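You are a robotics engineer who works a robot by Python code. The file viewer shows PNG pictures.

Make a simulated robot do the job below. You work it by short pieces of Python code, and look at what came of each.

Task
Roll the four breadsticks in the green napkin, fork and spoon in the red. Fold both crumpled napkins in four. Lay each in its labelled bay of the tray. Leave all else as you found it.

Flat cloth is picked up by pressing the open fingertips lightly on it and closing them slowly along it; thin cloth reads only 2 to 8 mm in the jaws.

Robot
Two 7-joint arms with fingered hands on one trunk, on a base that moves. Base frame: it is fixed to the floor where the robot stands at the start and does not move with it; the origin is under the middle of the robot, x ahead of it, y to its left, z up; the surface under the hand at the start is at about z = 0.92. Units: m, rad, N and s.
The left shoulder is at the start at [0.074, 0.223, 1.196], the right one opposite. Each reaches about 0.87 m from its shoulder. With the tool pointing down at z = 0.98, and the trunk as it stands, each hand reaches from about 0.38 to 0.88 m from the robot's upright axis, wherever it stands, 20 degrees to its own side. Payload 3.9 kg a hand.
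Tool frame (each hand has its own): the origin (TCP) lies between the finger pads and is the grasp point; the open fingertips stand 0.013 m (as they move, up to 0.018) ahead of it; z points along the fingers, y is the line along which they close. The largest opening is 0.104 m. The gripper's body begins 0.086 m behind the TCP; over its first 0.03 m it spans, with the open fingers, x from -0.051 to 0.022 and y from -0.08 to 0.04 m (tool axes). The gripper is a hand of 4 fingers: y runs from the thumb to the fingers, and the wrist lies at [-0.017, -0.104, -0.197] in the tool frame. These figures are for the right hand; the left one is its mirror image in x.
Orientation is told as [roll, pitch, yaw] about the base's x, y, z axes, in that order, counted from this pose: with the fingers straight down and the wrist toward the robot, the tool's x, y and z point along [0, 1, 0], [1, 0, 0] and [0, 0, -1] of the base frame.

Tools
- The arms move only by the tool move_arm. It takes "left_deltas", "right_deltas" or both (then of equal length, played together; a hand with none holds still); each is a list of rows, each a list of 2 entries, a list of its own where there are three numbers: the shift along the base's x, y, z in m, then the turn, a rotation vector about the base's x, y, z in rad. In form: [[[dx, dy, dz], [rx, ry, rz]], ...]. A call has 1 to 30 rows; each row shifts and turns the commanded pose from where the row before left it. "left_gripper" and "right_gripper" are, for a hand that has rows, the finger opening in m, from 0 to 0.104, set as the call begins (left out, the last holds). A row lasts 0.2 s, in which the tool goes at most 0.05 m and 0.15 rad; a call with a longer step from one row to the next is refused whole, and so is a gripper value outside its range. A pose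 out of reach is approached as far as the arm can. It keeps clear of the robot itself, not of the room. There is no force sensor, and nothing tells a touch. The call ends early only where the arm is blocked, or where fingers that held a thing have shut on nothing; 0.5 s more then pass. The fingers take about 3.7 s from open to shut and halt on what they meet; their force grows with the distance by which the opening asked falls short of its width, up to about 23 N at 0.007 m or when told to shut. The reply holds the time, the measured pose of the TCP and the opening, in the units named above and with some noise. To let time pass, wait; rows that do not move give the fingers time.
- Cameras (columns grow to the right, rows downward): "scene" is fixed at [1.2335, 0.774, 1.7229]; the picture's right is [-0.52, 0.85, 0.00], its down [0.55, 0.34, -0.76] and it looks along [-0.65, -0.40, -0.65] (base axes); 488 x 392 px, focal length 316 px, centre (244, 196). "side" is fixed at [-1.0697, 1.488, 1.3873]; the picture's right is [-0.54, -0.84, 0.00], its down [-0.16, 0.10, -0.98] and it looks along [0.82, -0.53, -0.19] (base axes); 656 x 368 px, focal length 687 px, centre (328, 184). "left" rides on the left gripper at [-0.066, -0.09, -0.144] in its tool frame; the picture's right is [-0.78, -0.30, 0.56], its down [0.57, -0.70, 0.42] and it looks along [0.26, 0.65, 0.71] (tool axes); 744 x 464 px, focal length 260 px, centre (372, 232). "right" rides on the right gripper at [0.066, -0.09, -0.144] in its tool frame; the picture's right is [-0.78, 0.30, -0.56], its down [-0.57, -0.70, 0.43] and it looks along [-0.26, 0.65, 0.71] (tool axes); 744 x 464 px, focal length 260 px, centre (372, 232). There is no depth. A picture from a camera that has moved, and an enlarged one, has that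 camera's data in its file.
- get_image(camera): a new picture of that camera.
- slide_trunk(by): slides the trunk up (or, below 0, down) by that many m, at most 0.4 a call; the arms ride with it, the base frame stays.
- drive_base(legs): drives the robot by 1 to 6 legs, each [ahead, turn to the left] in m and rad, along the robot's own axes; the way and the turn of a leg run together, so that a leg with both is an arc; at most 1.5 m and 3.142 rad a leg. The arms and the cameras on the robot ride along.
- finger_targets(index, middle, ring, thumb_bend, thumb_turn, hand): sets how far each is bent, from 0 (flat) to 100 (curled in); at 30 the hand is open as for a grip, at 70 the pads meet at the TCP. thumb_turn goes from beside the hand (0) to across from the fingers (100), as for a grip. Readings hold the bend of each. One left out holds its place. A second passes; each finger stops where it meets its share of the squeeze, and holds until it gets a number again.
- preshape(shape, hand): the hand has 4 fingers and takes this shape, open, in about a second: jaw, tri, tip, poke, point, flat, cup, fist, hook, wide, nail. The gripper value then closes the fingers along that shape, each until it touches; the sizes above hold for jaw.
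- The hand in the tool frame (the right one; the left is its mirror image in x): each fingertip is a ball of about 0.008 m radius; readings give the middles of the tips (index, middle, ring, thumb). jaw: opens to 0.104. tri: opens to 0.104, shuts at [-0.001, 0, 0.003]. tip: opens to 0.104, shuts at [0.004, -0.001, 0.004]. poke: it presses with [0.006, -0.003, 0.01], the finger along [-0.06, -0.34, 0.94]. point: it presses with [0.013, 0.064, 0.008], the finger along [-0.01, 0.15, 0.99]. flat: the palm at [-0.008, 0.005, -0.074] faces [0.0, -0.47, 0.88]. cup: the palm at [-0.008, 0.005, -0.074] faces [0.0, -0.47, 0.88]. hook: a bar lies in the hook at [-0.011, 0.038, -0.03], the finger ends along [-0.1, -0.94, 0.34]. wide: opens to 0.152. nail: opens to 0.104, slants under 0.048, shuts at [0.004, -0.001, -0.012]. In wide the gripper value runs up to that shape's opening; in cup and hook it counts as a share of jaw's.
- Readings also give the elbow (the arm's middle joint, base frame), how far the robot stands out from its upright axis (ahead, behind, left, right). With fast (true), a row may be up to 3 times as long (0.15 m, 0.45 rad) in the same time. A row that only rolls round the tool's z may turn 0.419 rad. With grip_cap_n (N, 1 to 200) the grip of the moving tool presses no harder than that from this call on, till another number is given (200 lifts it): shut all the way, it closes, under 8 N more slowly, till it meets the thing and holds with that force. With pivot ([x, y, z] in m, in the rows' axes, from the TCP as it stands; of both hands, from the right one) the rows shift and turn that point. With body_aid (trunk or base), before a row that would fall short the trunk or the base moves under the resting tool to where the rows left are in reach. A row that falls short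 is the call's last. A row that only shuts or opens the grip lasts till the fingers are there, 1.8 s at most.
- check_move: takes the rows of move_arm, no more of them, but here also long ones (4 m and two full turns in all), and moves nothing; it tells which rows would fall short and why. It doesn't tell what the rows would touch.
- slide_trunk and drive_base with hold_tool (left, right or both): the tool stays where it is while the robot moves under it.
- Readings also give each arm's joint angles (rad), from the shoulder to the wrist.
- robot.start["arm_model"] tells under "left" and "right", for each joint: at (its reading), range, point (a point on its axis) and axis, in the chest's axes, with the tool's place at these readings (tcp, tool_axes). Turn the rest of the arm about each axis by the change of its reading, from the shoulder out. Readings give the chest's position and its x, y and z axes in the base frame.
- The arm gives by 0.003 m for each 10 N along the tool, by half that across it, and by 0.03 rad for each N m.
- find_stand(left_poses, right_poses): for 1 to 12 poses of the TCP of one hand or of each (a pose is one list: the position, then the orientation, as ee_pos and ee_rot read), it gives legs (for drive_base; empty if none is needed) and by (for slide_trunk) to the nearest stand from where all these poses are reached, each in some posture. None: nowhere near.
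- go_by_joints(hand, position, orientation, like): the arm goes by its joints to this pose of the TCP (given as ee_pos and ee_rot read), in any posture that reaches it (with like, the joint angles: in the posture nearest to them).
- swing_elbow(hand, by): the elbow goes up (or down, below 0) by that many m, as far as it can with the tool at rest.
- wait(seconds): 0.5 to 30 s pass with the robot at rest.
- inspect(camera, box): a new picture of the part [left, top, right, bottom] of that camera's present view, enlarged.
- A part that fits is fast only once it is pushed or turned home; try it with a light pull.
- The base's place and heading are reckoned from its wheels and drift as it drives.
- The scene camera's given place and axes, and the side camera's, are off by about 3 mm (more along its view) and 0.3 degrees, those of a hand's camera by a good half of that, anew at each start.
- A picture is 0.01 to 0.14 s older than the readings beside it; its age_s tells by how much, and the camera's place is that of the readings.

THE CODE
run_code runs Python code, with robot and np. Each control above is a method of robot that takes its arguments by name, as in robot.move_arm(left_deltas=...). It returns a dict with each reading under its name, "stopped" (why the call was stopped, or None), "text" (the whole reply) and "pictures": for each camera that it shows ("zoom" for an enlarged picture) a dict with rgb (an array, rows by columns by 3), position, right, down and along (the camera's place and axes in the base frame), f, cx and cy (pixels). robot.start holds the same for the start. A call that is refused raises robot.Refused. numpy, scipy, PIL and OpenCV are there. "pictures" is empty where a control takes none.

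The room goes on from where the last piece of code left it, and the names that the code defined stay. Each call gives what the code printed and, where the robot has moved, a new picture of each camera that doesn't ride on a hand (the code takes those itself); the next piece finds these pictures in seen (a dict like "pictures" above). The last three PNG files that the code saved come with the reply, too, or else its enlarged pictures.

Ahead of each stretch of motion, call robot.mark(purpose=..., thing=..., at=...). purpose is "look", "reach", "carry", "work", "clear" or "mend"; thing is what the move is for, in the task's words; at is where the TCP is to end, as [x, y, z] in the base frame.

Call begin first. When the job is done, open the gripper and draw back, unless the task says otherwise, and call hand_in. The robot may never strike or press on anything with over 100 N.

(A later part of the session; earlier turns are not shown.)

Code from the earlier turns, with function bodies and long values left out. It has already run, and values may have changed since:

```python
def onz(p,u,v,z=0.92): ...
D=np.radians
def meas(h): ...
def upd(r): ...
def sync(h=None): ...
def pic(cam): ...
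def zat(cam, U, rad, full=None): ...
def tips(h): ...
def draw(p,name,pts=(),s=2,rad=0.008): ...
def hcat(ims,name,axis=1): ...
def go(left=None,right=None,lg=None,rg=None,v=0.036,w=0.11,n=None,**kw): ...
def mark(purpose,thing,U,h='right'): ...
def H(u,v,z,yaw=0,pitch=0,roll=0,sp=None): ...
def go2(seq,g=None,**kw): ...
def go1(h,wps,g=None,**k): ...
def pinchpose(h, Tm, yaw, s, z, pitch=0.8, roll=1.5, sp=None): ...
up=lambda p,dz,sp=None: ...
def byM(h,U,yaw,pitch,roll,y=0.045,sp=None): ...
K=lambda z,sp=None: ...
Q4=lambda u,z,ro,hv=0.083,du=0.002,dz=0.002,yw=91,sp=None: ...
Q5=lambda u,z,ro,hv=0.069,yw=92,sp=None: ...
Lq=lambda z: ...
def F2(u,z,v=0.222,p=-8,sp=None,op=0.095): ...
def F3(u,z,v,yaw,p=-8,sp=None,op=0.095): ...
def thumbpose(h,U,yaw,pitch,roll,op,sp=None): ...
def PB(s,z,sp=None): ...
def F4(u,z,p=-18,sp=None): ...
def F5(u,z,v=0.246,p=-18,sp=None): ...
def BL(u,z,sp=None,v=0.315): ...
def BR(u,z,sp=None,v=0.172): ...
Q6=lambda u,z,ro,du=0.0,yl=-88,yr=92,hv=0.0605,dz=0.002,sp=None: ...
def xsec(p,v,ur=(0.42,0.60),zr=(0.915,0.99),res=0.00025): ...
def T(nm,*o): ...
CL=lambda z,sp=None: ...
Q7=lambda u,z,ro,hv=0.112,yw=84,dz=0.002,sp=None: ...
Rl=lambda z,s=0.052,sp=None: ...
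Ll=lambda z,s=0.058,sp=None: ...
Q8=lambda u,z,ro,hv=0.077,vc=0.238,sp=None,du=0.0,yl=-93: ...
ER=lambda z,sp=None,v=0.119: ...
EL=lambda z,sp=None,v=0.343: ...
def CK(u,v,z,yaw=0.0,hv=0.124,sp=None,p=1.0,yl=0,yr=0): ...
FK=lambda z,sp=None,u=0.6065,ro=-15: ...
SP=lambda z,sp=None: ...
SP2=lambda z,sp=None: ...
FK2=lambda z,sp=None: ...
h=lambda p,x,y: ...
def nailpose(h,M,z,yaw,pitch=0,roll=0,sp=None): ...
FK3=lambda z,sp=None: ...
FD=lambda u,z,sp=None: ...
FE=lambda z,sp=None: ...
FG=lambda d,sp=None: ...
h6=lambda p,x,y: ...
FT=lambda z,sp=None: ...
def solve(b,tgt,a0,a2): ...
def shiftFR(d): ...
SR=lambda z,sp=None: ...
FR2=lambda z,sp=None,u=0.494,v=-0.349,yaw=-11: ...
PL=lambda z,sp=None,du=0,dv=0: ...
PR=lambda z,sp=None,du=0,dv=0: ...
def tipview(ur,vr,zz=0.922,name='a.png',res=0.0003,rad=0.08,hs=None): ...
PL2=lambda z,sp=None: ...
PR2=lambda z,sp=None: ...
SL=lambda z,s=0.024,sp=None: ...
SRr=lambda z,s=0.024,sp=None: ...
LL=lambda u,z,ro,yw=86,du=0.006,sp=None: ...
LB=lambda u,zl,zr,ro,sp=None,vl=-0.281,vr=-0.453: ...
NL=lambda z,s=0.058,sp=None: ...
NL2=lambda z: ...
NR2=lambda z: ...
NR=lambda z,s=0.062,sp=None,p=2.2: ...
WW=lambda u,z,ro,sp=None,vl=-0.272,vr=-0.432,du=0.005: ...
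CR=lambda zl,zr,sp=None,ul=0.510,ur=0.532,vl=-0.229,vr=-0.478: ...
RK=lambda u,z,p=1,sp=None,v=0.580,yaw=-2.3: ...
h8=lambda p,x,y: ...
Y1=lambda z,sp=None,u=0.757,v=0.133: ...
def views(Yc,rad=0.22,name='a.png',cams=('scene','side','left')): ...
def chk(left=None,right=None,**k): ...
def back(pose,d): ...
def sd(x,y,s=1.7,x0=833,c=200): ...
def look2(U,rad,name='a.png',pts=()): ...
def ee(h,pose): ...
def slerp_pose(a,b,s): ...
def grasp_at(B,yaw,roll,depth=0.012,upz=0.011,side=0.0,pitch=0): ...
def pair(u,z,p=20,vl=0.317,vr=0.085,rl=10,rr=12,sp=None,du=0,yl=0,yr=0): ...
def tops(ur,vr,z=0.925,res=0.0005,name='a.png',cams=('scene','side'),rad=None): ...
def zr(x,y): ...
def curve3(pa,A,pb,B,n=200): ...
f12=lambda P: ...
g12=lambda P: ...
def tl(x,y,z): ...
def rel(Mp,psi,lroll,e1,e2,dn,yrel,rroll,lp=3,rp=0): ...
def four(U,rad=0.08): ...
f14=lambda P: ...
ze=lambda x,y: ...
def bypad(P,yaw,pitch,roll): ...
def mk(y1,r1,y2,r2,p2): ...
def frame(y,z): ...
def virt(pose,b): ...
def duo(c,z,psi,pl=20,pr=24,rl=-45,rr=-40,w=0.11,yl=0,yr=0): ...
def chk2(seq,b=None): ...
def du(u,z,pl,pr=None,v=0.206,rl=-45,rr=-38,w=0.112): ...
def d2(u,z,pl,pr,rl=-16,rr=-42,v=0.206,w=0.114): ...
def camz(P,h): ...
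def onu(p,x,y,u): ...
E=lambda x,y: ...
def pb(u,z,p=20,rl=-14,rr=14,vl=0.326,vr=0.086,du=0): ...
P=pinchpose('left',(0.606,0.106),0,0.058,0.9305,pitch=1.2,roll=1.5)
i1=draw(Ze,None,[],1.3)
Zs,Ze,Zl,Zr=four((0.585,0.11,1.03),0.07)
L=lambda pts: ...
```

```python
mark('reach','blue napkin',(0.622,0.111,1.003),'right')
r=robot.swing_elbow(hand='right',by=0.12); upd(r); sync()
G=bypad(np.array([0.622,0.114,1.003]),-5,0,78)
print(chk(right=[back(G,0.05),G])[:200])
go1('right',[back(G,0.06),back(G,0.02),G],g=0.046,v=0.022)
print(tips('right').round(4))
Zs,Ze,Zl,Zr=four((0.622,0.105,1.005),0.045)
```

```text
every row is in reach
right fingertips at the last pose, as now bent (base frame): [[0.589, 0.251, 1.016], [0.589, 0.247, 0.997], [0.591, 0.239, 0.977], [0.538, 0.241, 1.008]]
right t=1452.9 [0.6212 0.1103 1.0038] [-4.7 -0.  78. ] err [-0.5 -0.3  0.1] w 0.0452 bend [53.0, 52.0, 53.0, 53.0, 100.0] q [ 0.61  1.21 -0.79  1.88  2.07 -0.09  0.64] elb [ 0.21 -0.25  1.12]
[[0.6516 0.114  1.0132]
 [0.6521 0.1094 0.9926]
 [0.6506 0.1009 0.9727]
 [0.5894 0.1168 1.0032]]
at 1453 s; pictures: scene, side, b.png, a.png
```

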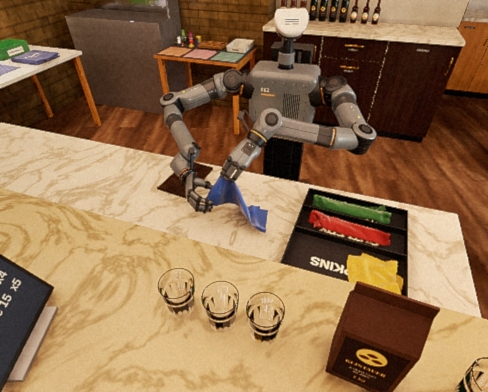

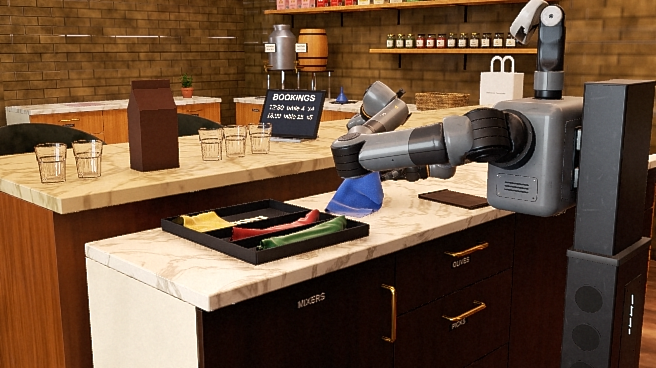

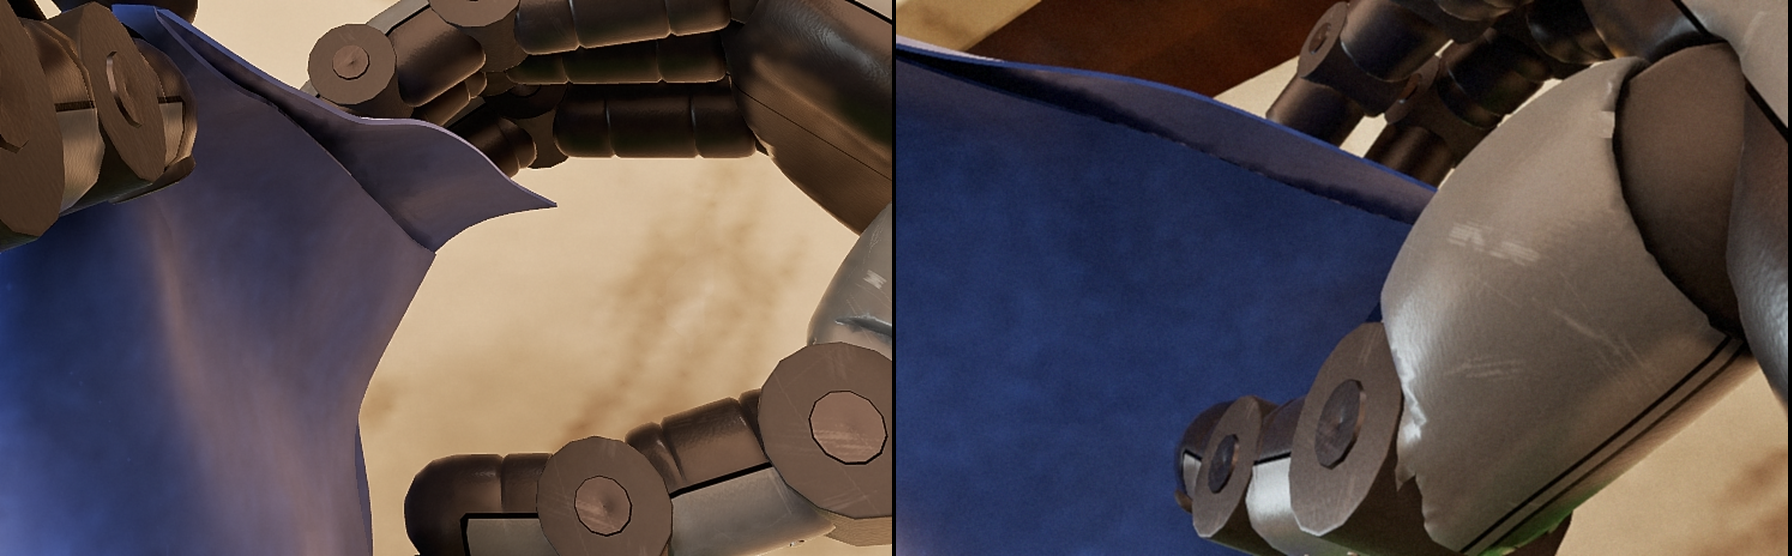

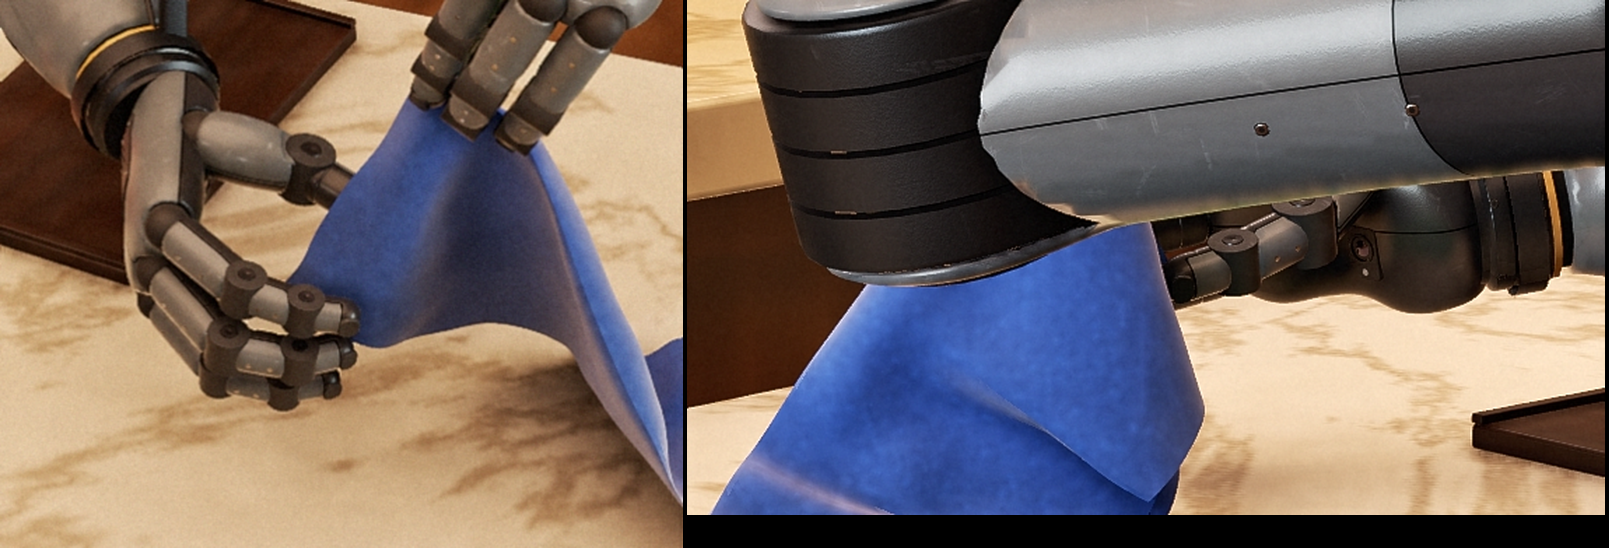

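```python
G=bypad(np.array([0.627,0.118,1.003]),-5,0,78)
go1('right',[G],g=0.006,n=8)
Zl=zat('left',np.array([0.628,0.10,1.003]),0.035); Zs=zat('scene',np.array([0.628,0.10,1.003]),0.05)
hcat([draw(Zl,None,[],1.2),draw(Zs,None,[],1.4)],'a.png')
```

```text
right t=1458.5 [0.627  0.1148 1.0042] [-4.7 -0.  78. ] err [0.3 0.2 0.5] w 0.0042 bend [70.0, 70.0, 71.0, 68.0, 100.0] q [ 0.64  1.2  -0.82  1.86  2.06 -0.09  0.65] elb [ 0.21 -0.25  1.12]
at 1459 s; pictures: scene, side, a.png
```

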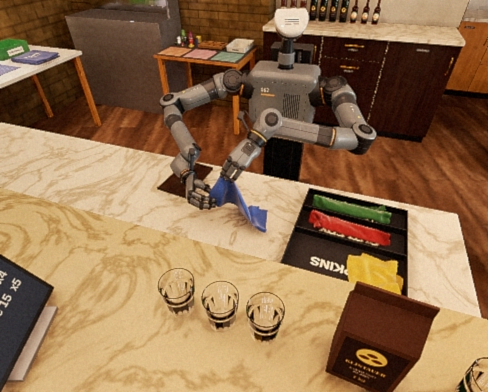

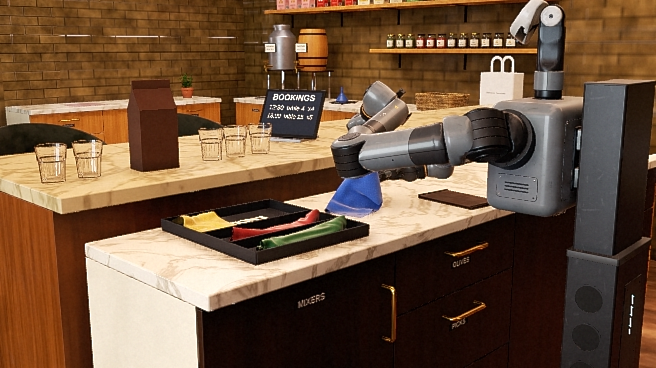

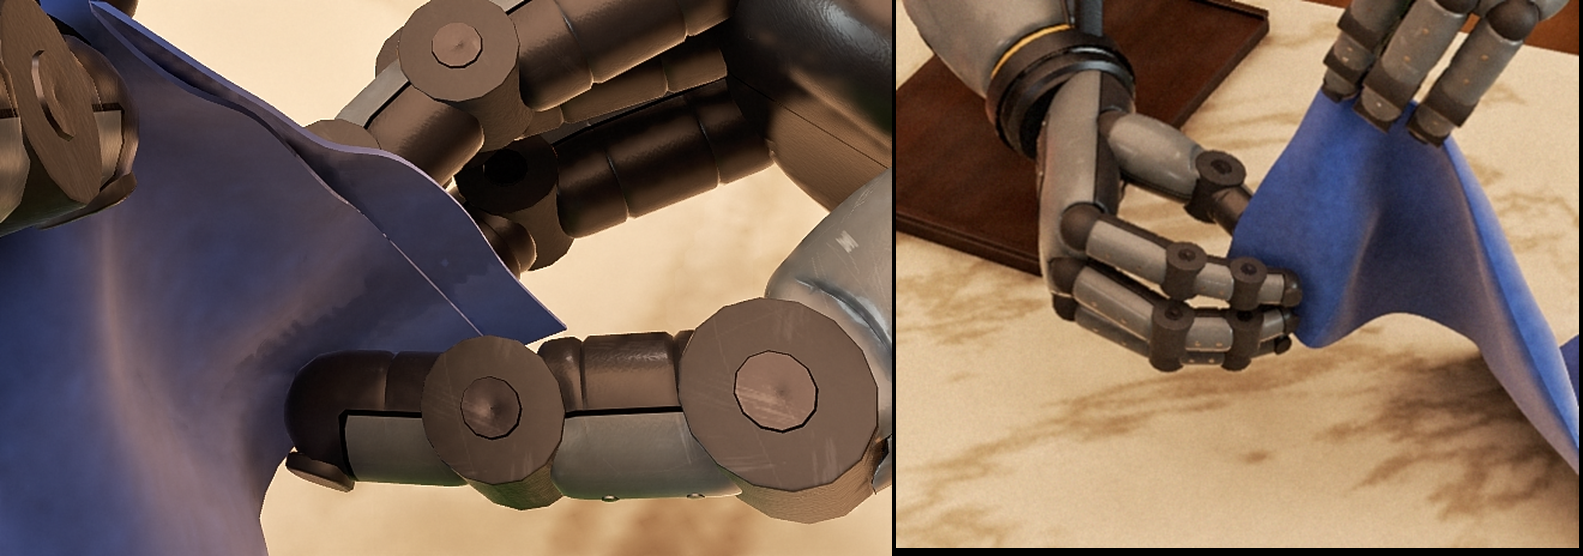

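```python
go1('right',[G],g=0.0,n=4,grip_cap_n=20)
print(np.linalg.norm(meas('left')[0]-meas('right')[0]))
def LR(L,ang,rl,rr,pl=8,pr=5,yl=0,yr=0,w=0.108,du=0):
    L=np.array(L); R=L+np.array([du,-w*np.cos(D(ang)),-w*np.sin(D(ang))]); return (H(*L,yl,pl,rl),H(*R,yr,pr,rr))
seq=[LR((0.61,0.19,1.16),52,-42,62,8,3,du=0.01),LR((0.61,0.24,1.205),28,-56,44,8,8,du=0.005),LR((0.61,0.29,1.23),0,-68,25,10,12)]
print(chk2(seq))
mark('carry','blue napkin',(0.645,0.55,1.2),'left')
go2(seq,v=0.03)
r=robot.wait(seconds=0.5); upd(r)
Zs,Ze,Zl,Zr=four((0.61,0.235,1.1),0.17)
```

```text
right t=1459.8 [0.6267 0.1147 1.0042] [-4.7 -0.  78. ] err [0.  0.1 0.5] w 0.0004 bend [70.0, 70.0, 71.0, 70.0, 100.0] q [ 0.64  1.2  -0.82  1.86  2.06 -0.09  0.65] elb [ 0.21 -0.25  1.12]
0.11137308524118582
every row is in reach
left t=1463.5 [0.6108 0.2893 1.2294] [  0.1  10.1 -67.8] err [ 0.8 -0.7 -0.6] w 0.0 bend [70.0, 71.0, 72.0, 70.0, 100.0] q [ 0.84  1.02 -0.45  1.92  1.43 -0.65  1.17] elb [0.23 0.66 1.13]
right t=1463.5 [0.6099 0.1818 1.23  ] [-0.2 11.7 25.1] err [-0.1 -0.2 -0. ] w 0.0 bend [70.0, 70.0, 71.0, 70.0, 100.0] q [ 1.29  1.06 -0.78  2.    1.06 -1.25  1.37] elb [ 0.31 -0.18  1.23]
at 1464 s; pictures: scene, side, b.png, a.png
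```

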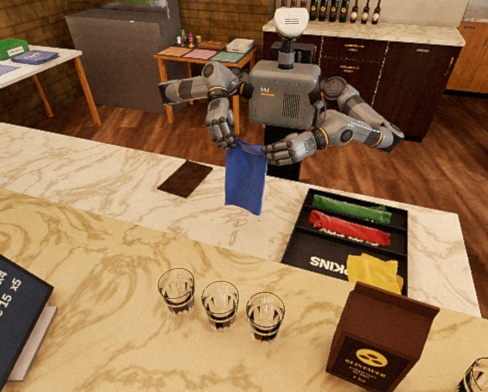

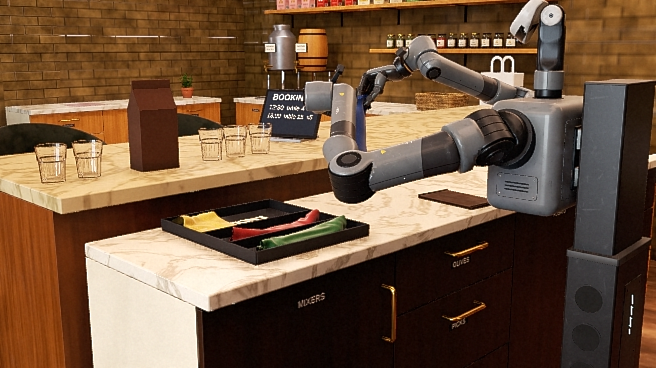

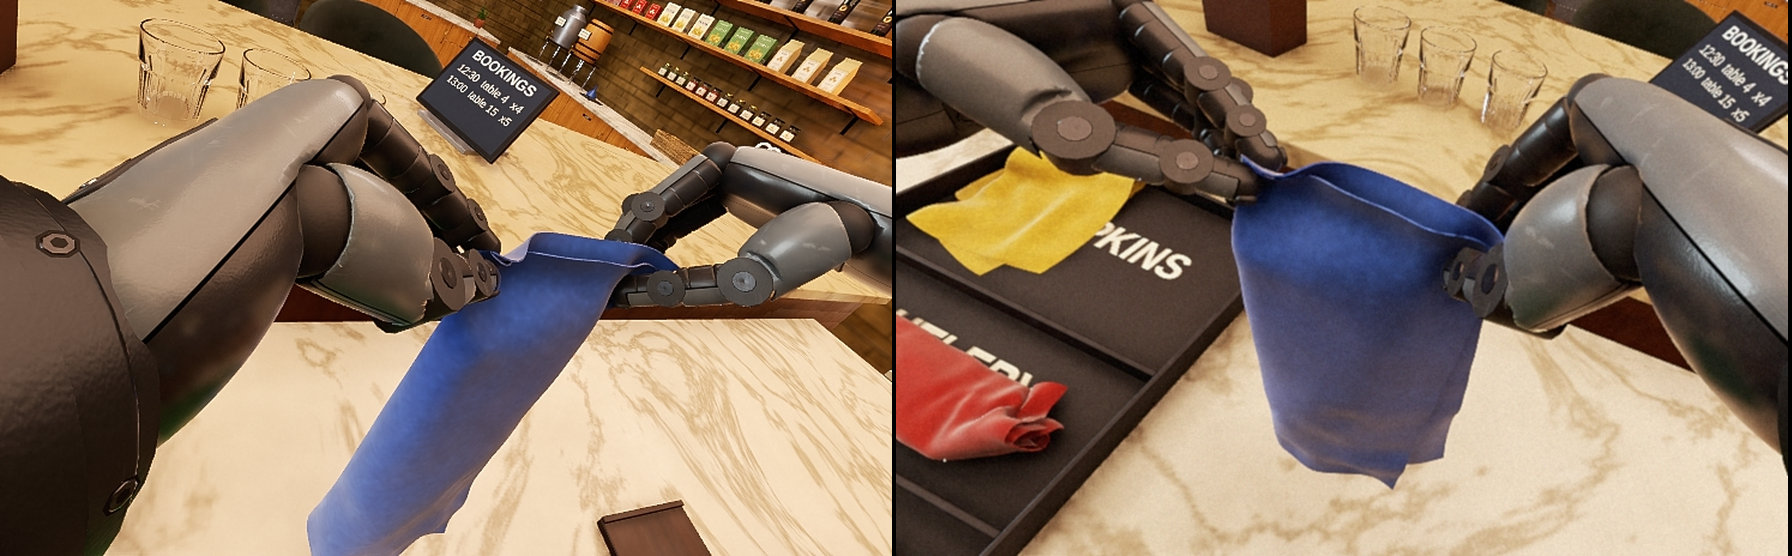

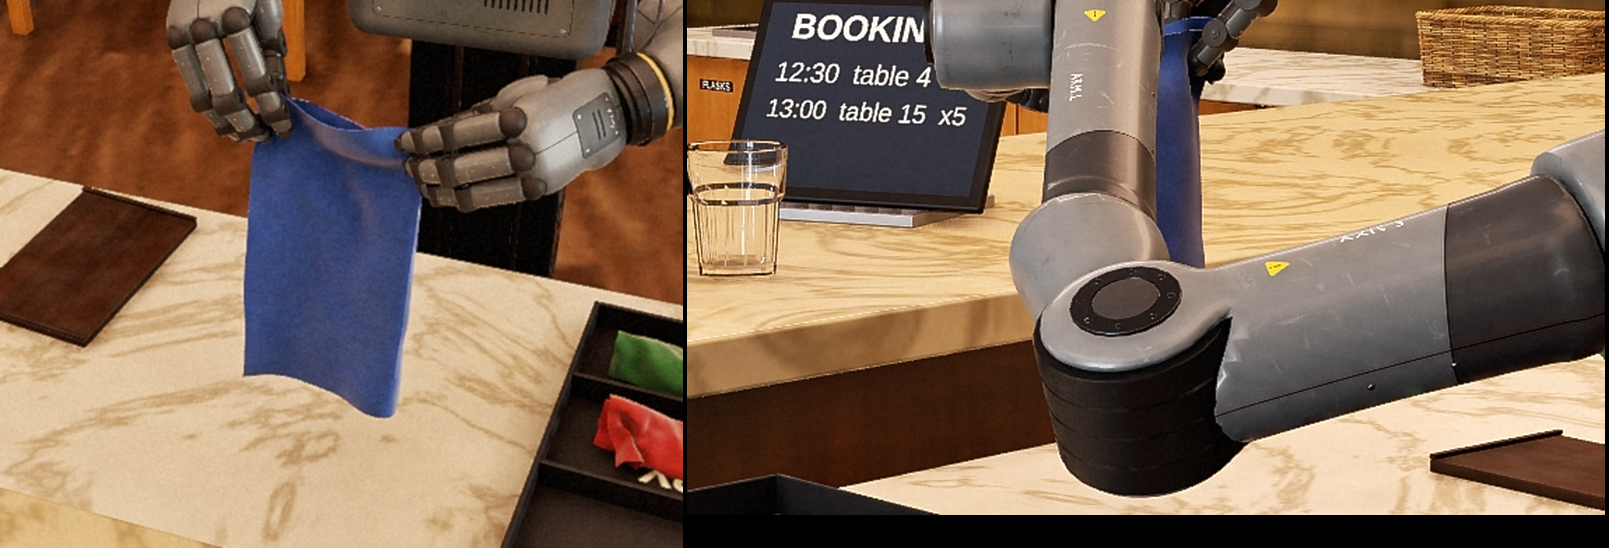

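```python
U=np.array([0.61,0.235,0.98])
Zl=zat('left',U,0.09); Zr=zat('right',U,0.09); Zs=zat('scene',U,0.1)
hcat([draw(Zl,None,[],1.2),draw(Zr,None,[],1.2)],'b.png'); draw(Zs,'a.png',[],1.4)
def bay(u,z,pl,pr,rl,rr,yl=0,yr=0,vl=0.553,w=0.108): return (H(u,vl,z,yl,pl,rl),H(u-0.004,vl-w,z,yr,pr,rr))
for yl,rr,yr in [(10,30,0),(20,30,10),(25,35,15)]:
    s=[bay(0.64,1.23,10,15,-66,rr,yl/2,yr/2),bay(0.645,1.18,10,15,-66,rr,yl/2,yr/2),bay(0.72,1.12,15,22,-62,rr,yl,yr),bay(0.79,1.055,22,30,-58,rr,yl,yr),bay(0.72,1.04,22,30,-58,rr,yl,yr),bay(0.66,0.98,22,28,-58,rr,yl/2,yr/2)]
    print(yl,rr,yr,chk2(s))
```

```text
10 30 0 left hand would fall short: row 14 (row 14: the arm is stretched; short by 0.014 m and 0.017 rad; another posture of the arm reaches the last pose; with body_aid the robot looks for a place from which the rows are in reach)
20 30 10 every row is in reach
25 35 15 right hand would fall short: row 14 (row 14: the arm is stretched; short by 0.009 m and 0.0 rad; another posture of the arm reaches the last pose; with body_aid the robot looks for a place from which the rows are in reach)
at 1464 s; pictures: scene, side, b.png, a.png
```

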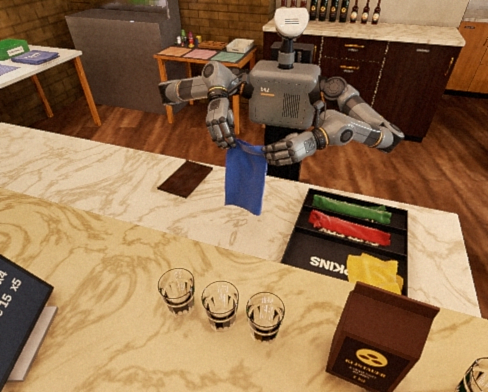

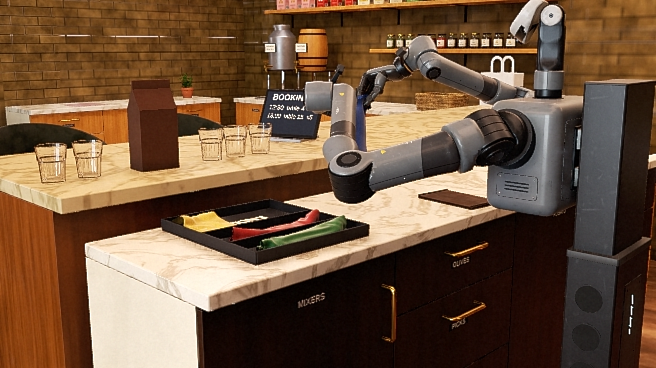

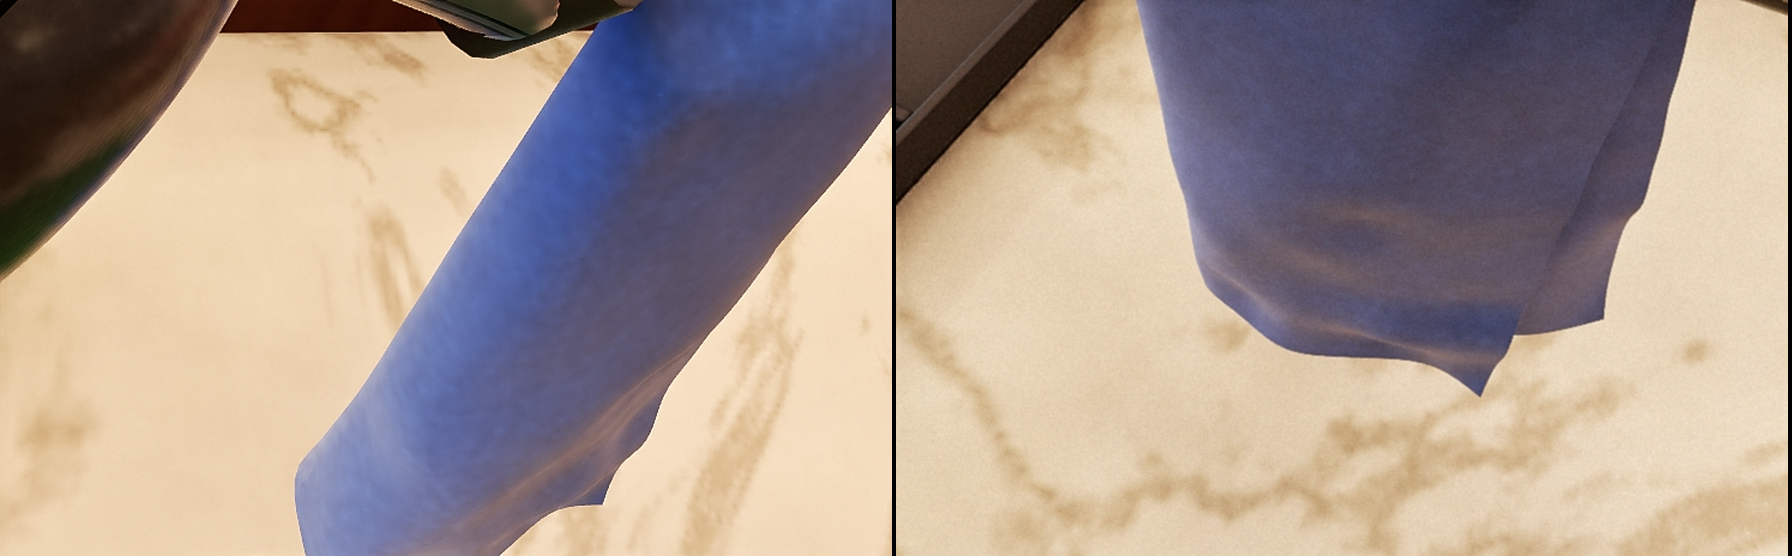

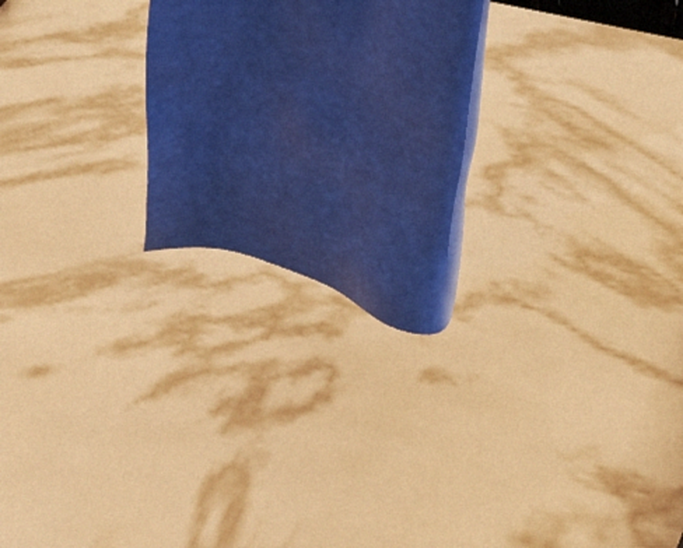

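```python
T('far corner',(Zr,*zr(1604,319)),(Zs,145/1.4,251/1.4))
T('near corner',(Zr,*zr(1481,396)),(Zl,603/1.2,504/1.2))
T('fold bottom',(Zr,*zr(1208,287)),(Zs,440/1.4,332/1.4))
T('fold bottom',(Zl,297/1.2,470/1.2),(Zs,440/1.4,332/1.4))
print(curve3(Zs,[(200/1.4,247/1.4),(270/1.4,263/1.4),(340/1.4,293/1.4),(390/1.4,325/1.4)],Zr,[zr(1604,319),zr(1515,335),zr(1400,335),zr(1300,320),zr(1208,270)]).round(3))
```

```text
far corner [0.6263 0.1522 0.9838] [1.5 1.5]
near corner [0.5928 0.1806 0.9772] [3.4 3.4]
fold bottom [0.6024 0.2778 0.9537] [1.3 1.3]
fold bottom [0.6234 0.2809 0.9746] [1.5 1.5]
[[0.615 0.174 0.982 0.   ]
 [0.607 0.202 0.975 0.   ]
 [0.603 0.232 0.963 0.   ]
 [0.604 0.255 0.952 0.   ]]
at 1464 s; pictures: none, as the robot has not moved
```

```python
def bay(u,z,pl,pr,rl,rr,yl=0,yr=0,vl=0.562,w=0.109,dz=-0.008): return (H(u,vl,z,yl,pl,rl),H(u-0.004,vl-w,z+dz,yr,pr,rr))
s0=[bay(0.635,1.26,10,14,-66,27,3,0,vl=0.40),bay(0.655,1.26,10,15,-65,28,8,3,vl=0.53),bay(0.652,1.222,10,15,-64,28,10,4)]
s=[bay(0.652,1.195,10,15,-64,28,10,4),bay(0.665,1.175,10,15,-64,28,12,4),bay(0.725,1.12,15,22,-62,30,20,8),bay(0.785,1.06,22,30,-58,30,22,8),bay(0.72,1.04,22,30,-58,30,20,8),bay(0.66,0.985,22,28,-58,28,10,4)]
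print(chk2(s0+s))
go2(s0,v=0.034)
r=robot.wait(seconds=0.5); upd(r)
Zs,Ze,Zl,Zr=four((0.65,0.5,0.99),0.1)
```

```text
every row is in reach
left t=1466.3 [0.6533 0.5627 1.2205] [ 10.   10.  -64.1] err [ 1.3  0.7 -1.5] w 0.0 bend [70.0, 71.0, 72.0, 70.0, 100.0] q [ 0.72  1.16 -0.11  1.43  1.88 -0.95  0.55] elb [0.19 0.69 1.15]
right t=1466.3 [0.648  0.4556 1.214 ] [ 4.1 14.7 27.9] err [ 0.   2.6 -0. ] w 0.0 bend [70.0, 70.0, 71.0, 70.0, 100.0] q [ 1.63  0.31 -1.08  1.28  0.81 -1.09  1.5 ] elb [0.36 0.04 1.24]
at 1467 s; pictures: scene, side, b.png, a.png
```

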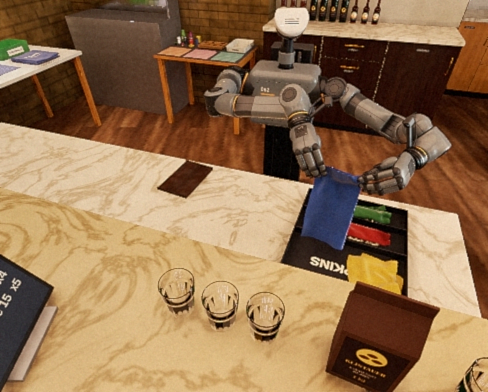

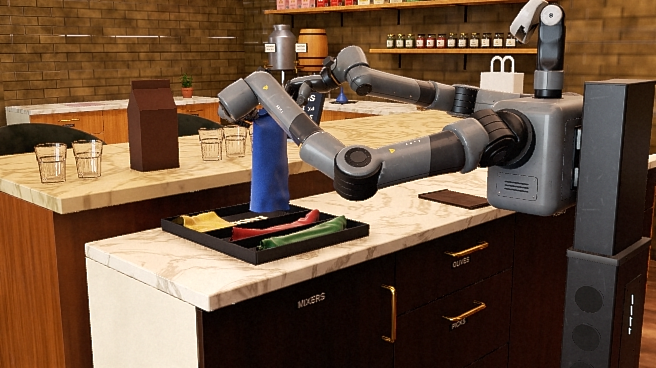

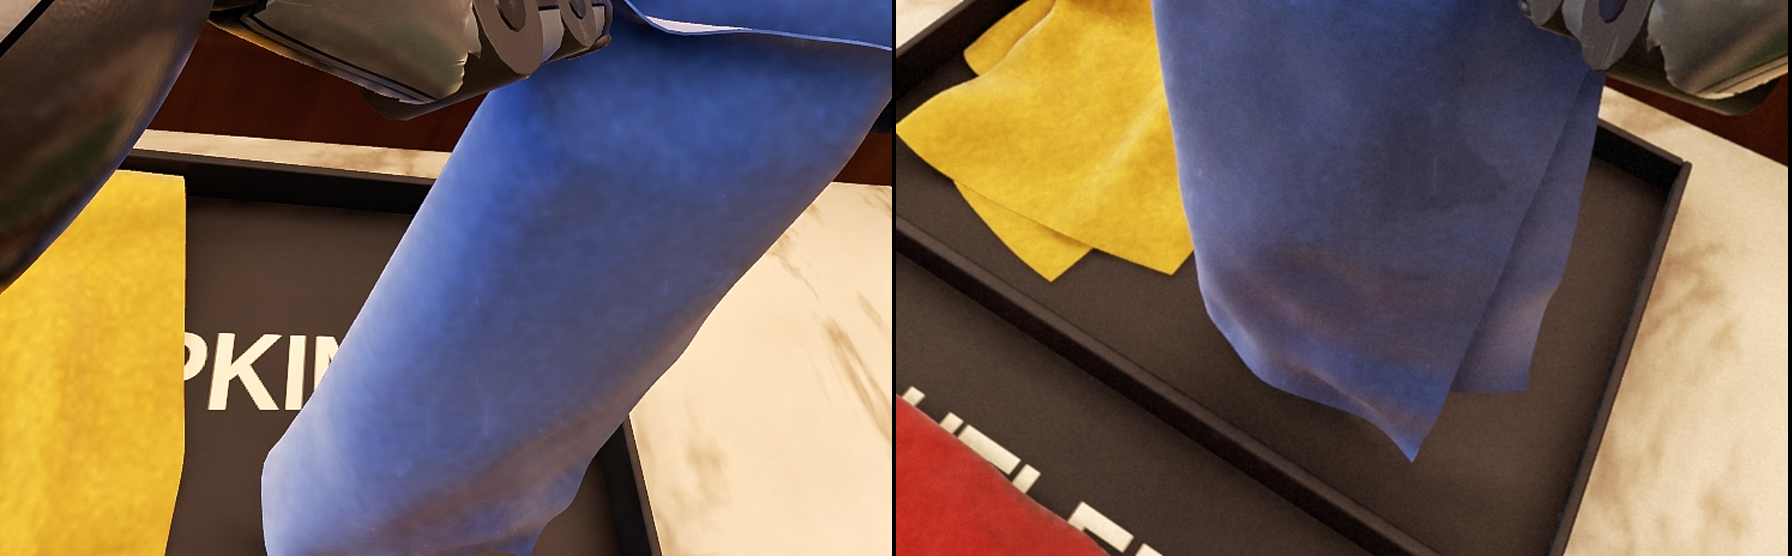

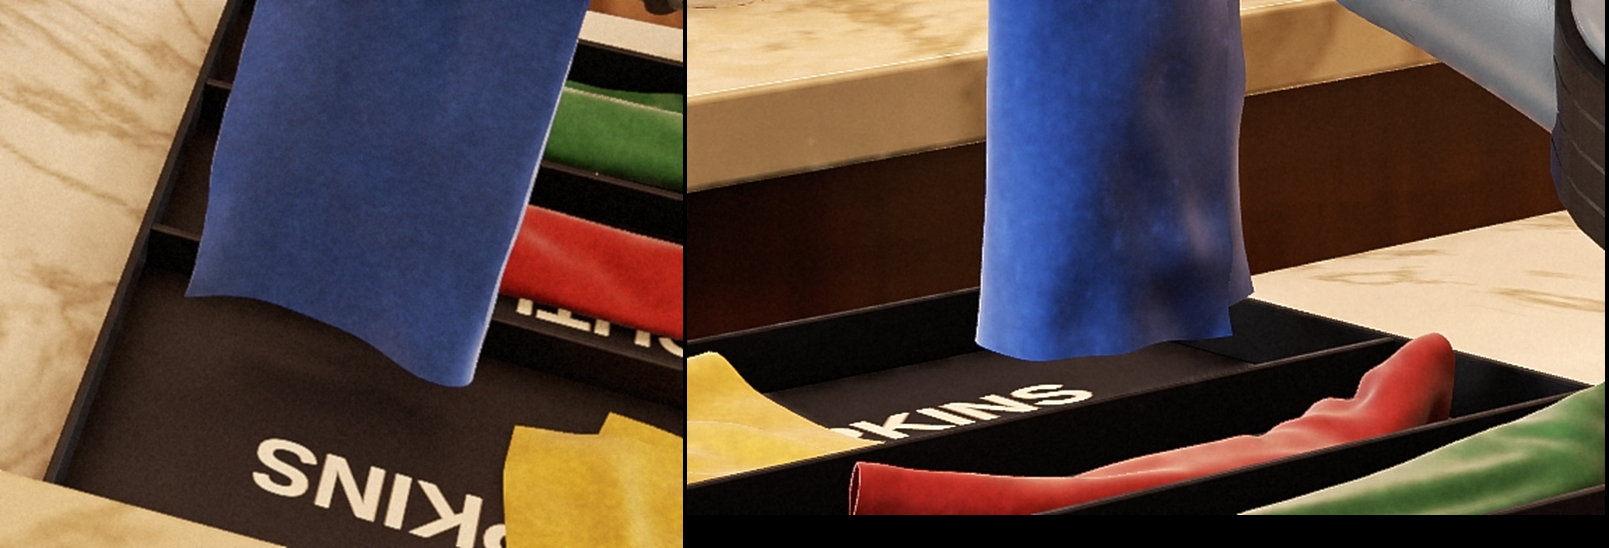

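```python
T('far corner',(Zr,*zr(1526,391)),(Zs,185/1.4,296/1.4),(Ze,*ze(1253,293)))
T('near corner',(Zr,*zr(1413,461)),(Ze,*ze(1233,336)))
T('fold bottom far',(Ze,*ze(977,343)),(Zs,466/1.4,385/1.4))
T('fold bottom near',(Ze,*ze(1030,360)),(Zr,*zr(1210,313)))
for x,y in [(900,215),(1200,405),(1440,545)]: print('divider',onz(Zr,*zr(x,y),0.9495).round(3))
for x,y in [(1686,163),(1560,545)]: print('right wall',onz(Zr,*zr(x,y),0.9495).round(3))
```

```text
far corner [0.6671 0.432  0.9656] [2.9 2.  2.7]
near corner [0.6393 0.463  0.9549] [2.2 2.2]
fold bottom far [0.6757 0.5635 0.9636] [0.8 0.8]
fold bottom near [0.6499 0.5573 0.9592] [1.9 1.9]
divider [0.633 0.691 0.95 ]
divider [0.624 0.542 0.95 ]
divider [0.621 0.442 0.95 ]
right wall [0.801 0.395 0.95 ]
right wall [0.637 0.402 0.95 ]
at 1467 s; pictures: none, as the robot has not moved
```

```python
s=[bay(0.634,1.21,10,15,-64,28,10,4),bay(0.636,1.19,10,15,-64,28,10,4),bay(0.652,1.172,10,15,-64,28,11,4),bay(0.70,1.128,13,20,-62,30,17,7)]
mark('work','blue napkin',(0.785,0.562,1.055),'left')
go2(s,v=0.024)
Zs,Ze,Zl,Zr=four((0.68,0.5,0.97),0.09)
```

```text
left t=1469.3 [0.7007 0.561  1.1263] [ 16.9  13.  -61.9] err [ 0.7 -1.  -1.7] w 0.0 bend [70.0, 71.0, 72.0, 70.0, 100.0] q [ 0.66  1.03 -0.21  1.4   1.71 -0.72  0.49] elb [0.2  0.67 1.11]
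right t=1469.3 [0.6951 0.4534 1.1198] [ 6.8 19.8 30.1] err [-0.9  0.4 -0.2] w 0.0 bend [70.0, 70.0, 71.0, 70.0, 100.0] q [ 1.46  0.27 -1.18  1.16  0.61 -0.78  1.52] elb [0.36 0.04 1.19]
at 1470 s; pictures: scene, side, b.png, a.png
```

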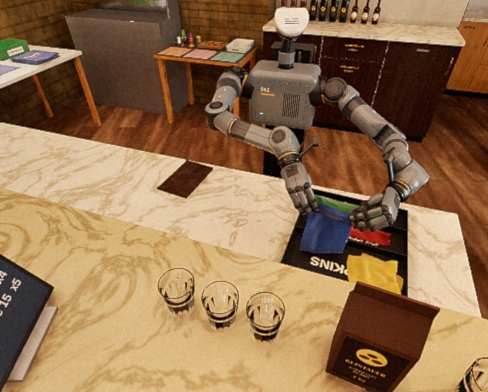

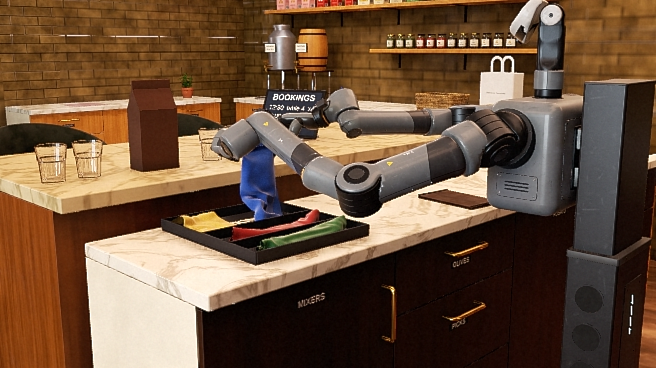

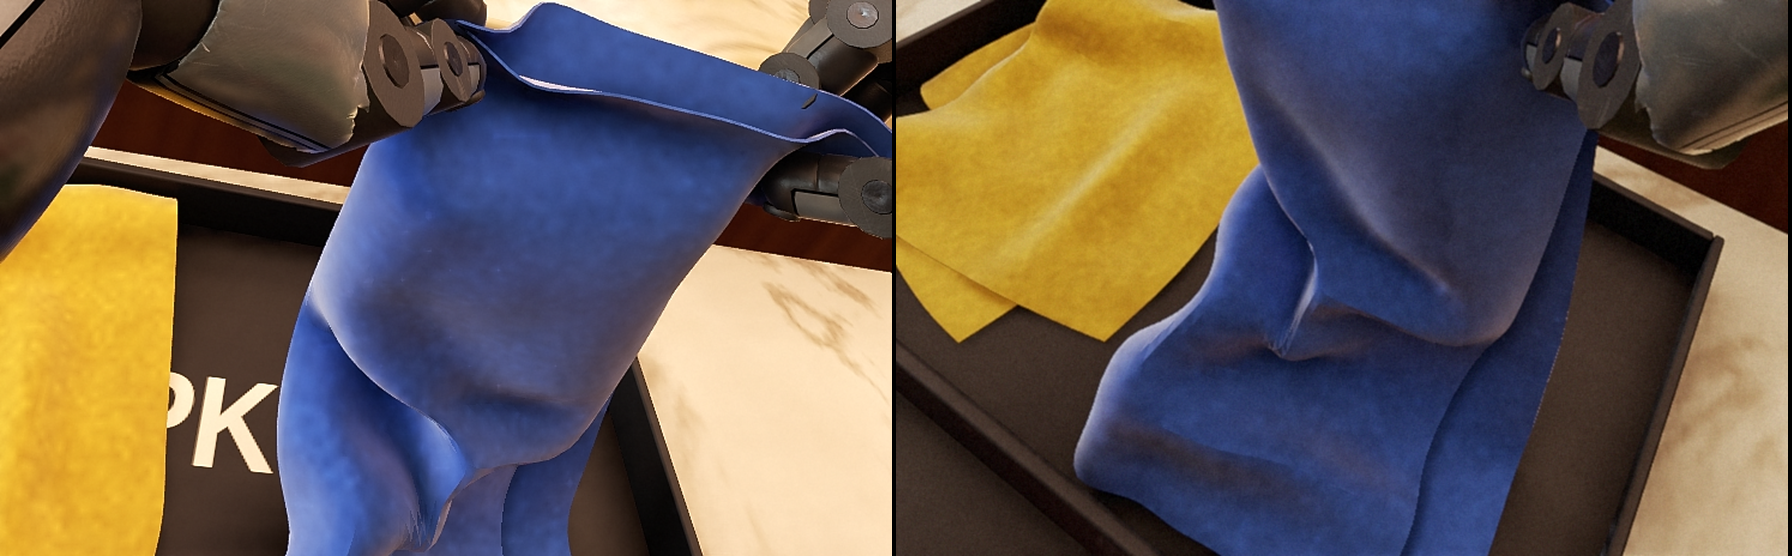

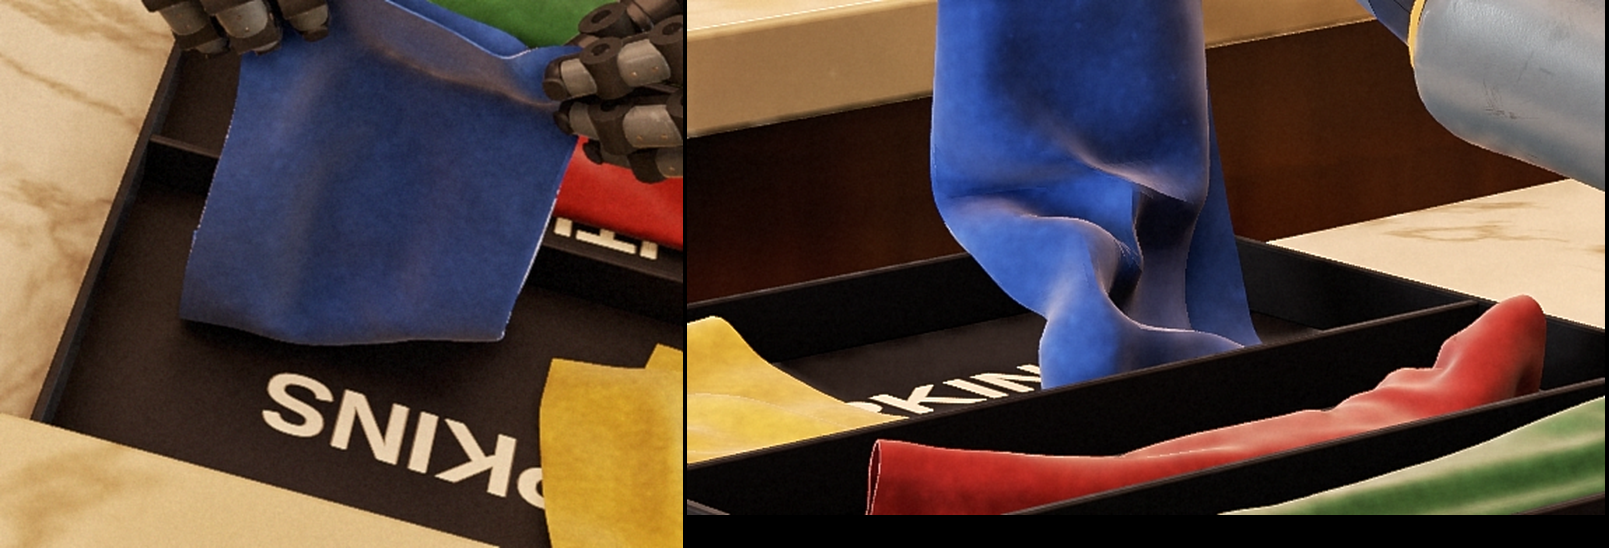

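```python
s=[bay(0.755,1.098,18,26,-60,30,21,8),bay(0.788,1.062,22,30,-58,30,22,8)]
print(chk2(s))
go2(s,v=0.022)
Zs,Ze,Zl,Zr=four((0.71,0.5,0.96),0.1)
```

```text
every row is in reach
left t=1471.8 [0.7884 0.5609 1.0617] [ 22.   22.  -57.8] err [ 0.4 -1.1 -0.3] w 0.0 bend [70.0, 71.0, 72.0, 70.0, 100.0] q [ 0.86  0.77 -0.27  0.98  1.64 -0.56  0.13] elb [0.26 0.61 1.1 ]
right t=1471.8 [0.7826 0.4534 1.0548] [ 8.  29.6 29.9] err [-1.4  0.4  0.8] w 0.0 bend [70.0, 70.0, 71.0, 70.0, 100.0] q [ 1.55 -0.12 -1.64  0.27  0.88 -0.16  1.48] elb [0.32 0.15 1.17]
at 1472 s; pictures: scene, side, b.png, a.png
```

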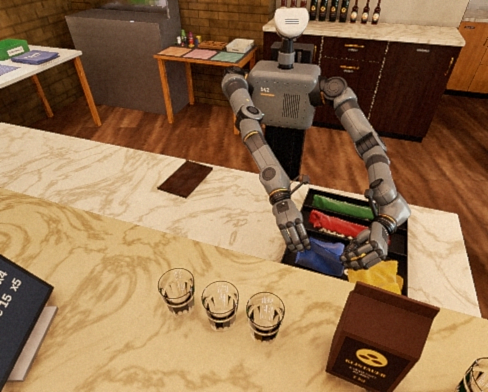

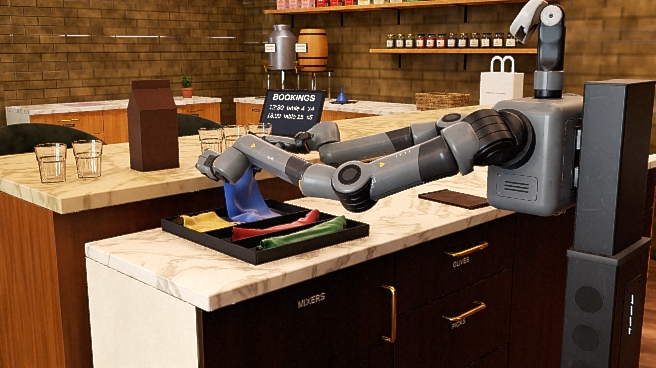

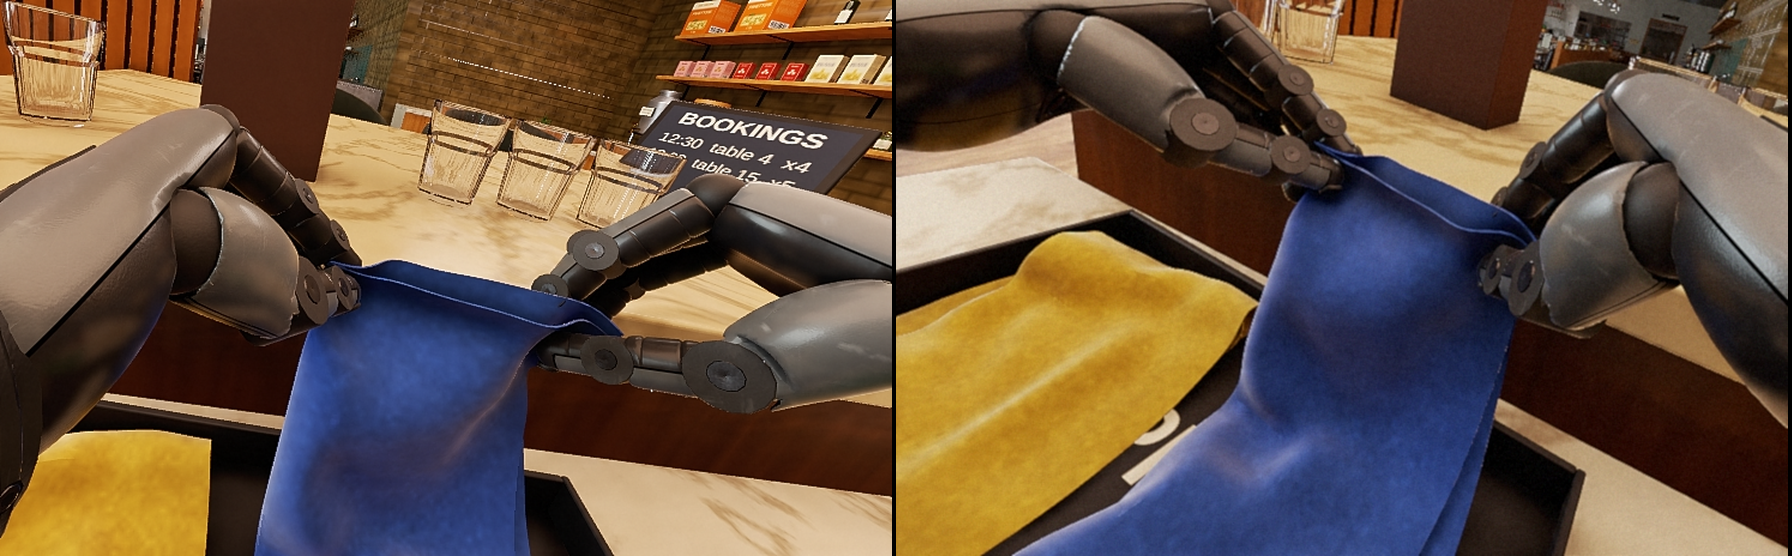

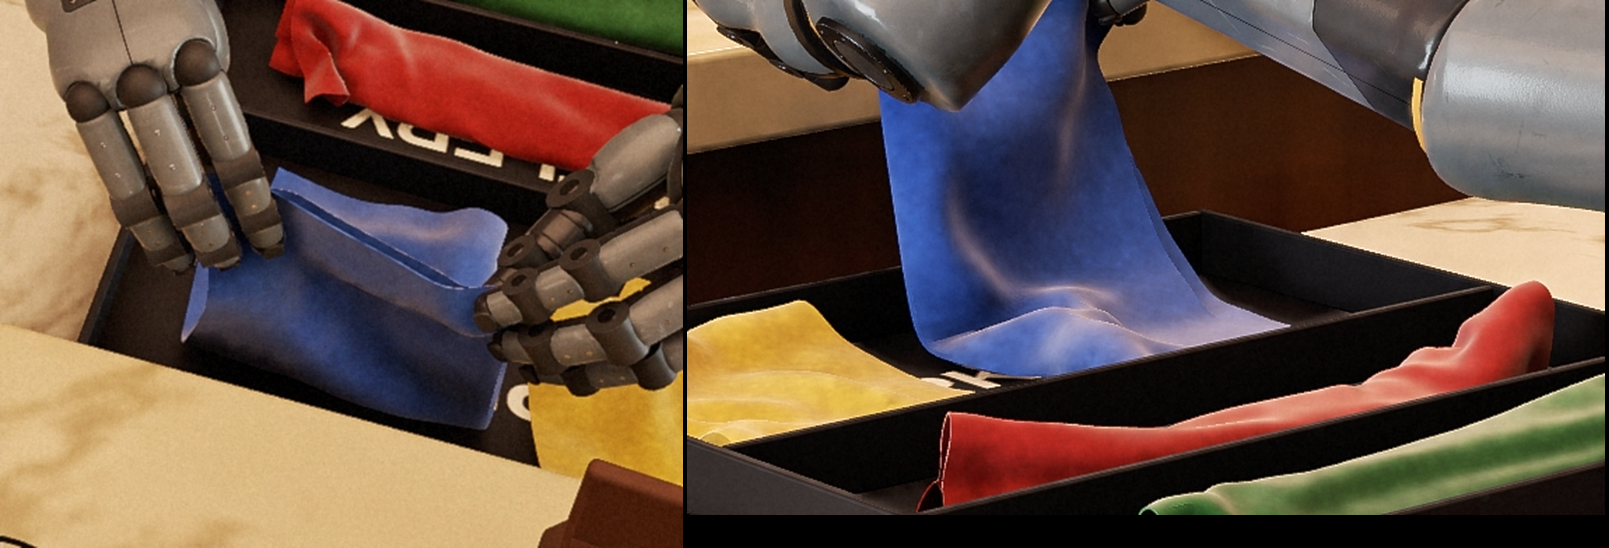

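```python
print('inner corner',onz(Zs,277/1.4,168/1.4,0.929).round(4))
for nm,x,y,z in [('near edge',370,200,0.929),('tube end',478,209,0.945),('tube end low',505,232,0.935),('right edge',215,180,0.928)]: print(nm,onz(Zs,x/1.4,y/1.4,z).round(4))
T('left bend',(Zs,490/1.4,427/1.4),(Ze,*ze(925,345)))
T('right bend',(Zs,182/1.4,340/1.4),(Ze,*ze(1185,255)))
print('right corner side',onz(Ze,*ze(1290,326),0.928).round(4))
sB=[bay(0.755,1.052,22,30,-58,30,21,8),bay(0.71,1.034,22,30,-58,30,17,7),bay(0.68,1.008,22,28,-58,28,13,5),bay(0.662,0.982,22,28,-56,26,10,4)]
print(chk2(sB)); print(camz(sB[-1][0],'left'),camz(sB[-1][1],'right'))
```

```text
inner corner [0.6246 0.4596 0.929 ]
near edge [0.6309 0.5069 0.929 ]
tube end [0.6348 0.5566 0.945 ]
tube end low [0.636  0.5714 0.935 ]
right edge [0.6416 0.4317 0.928 ]
left bend [0.7501 0.5769 0.9317] [0. 0.]
right bend [0.7575 0.4386 0.944 ] [0.6 0.6]
right corner side [0.6848 0.4466 0.928 ]
every row is in reach
(array([0.516, 0.62 , 1.074]), array([0.502, 0.709, 1.032])) (array([0.505, 0.438, 1.072]), array([0.494, 0.34 , 1.075]))
at 1472 s; pictures: scene, side
```

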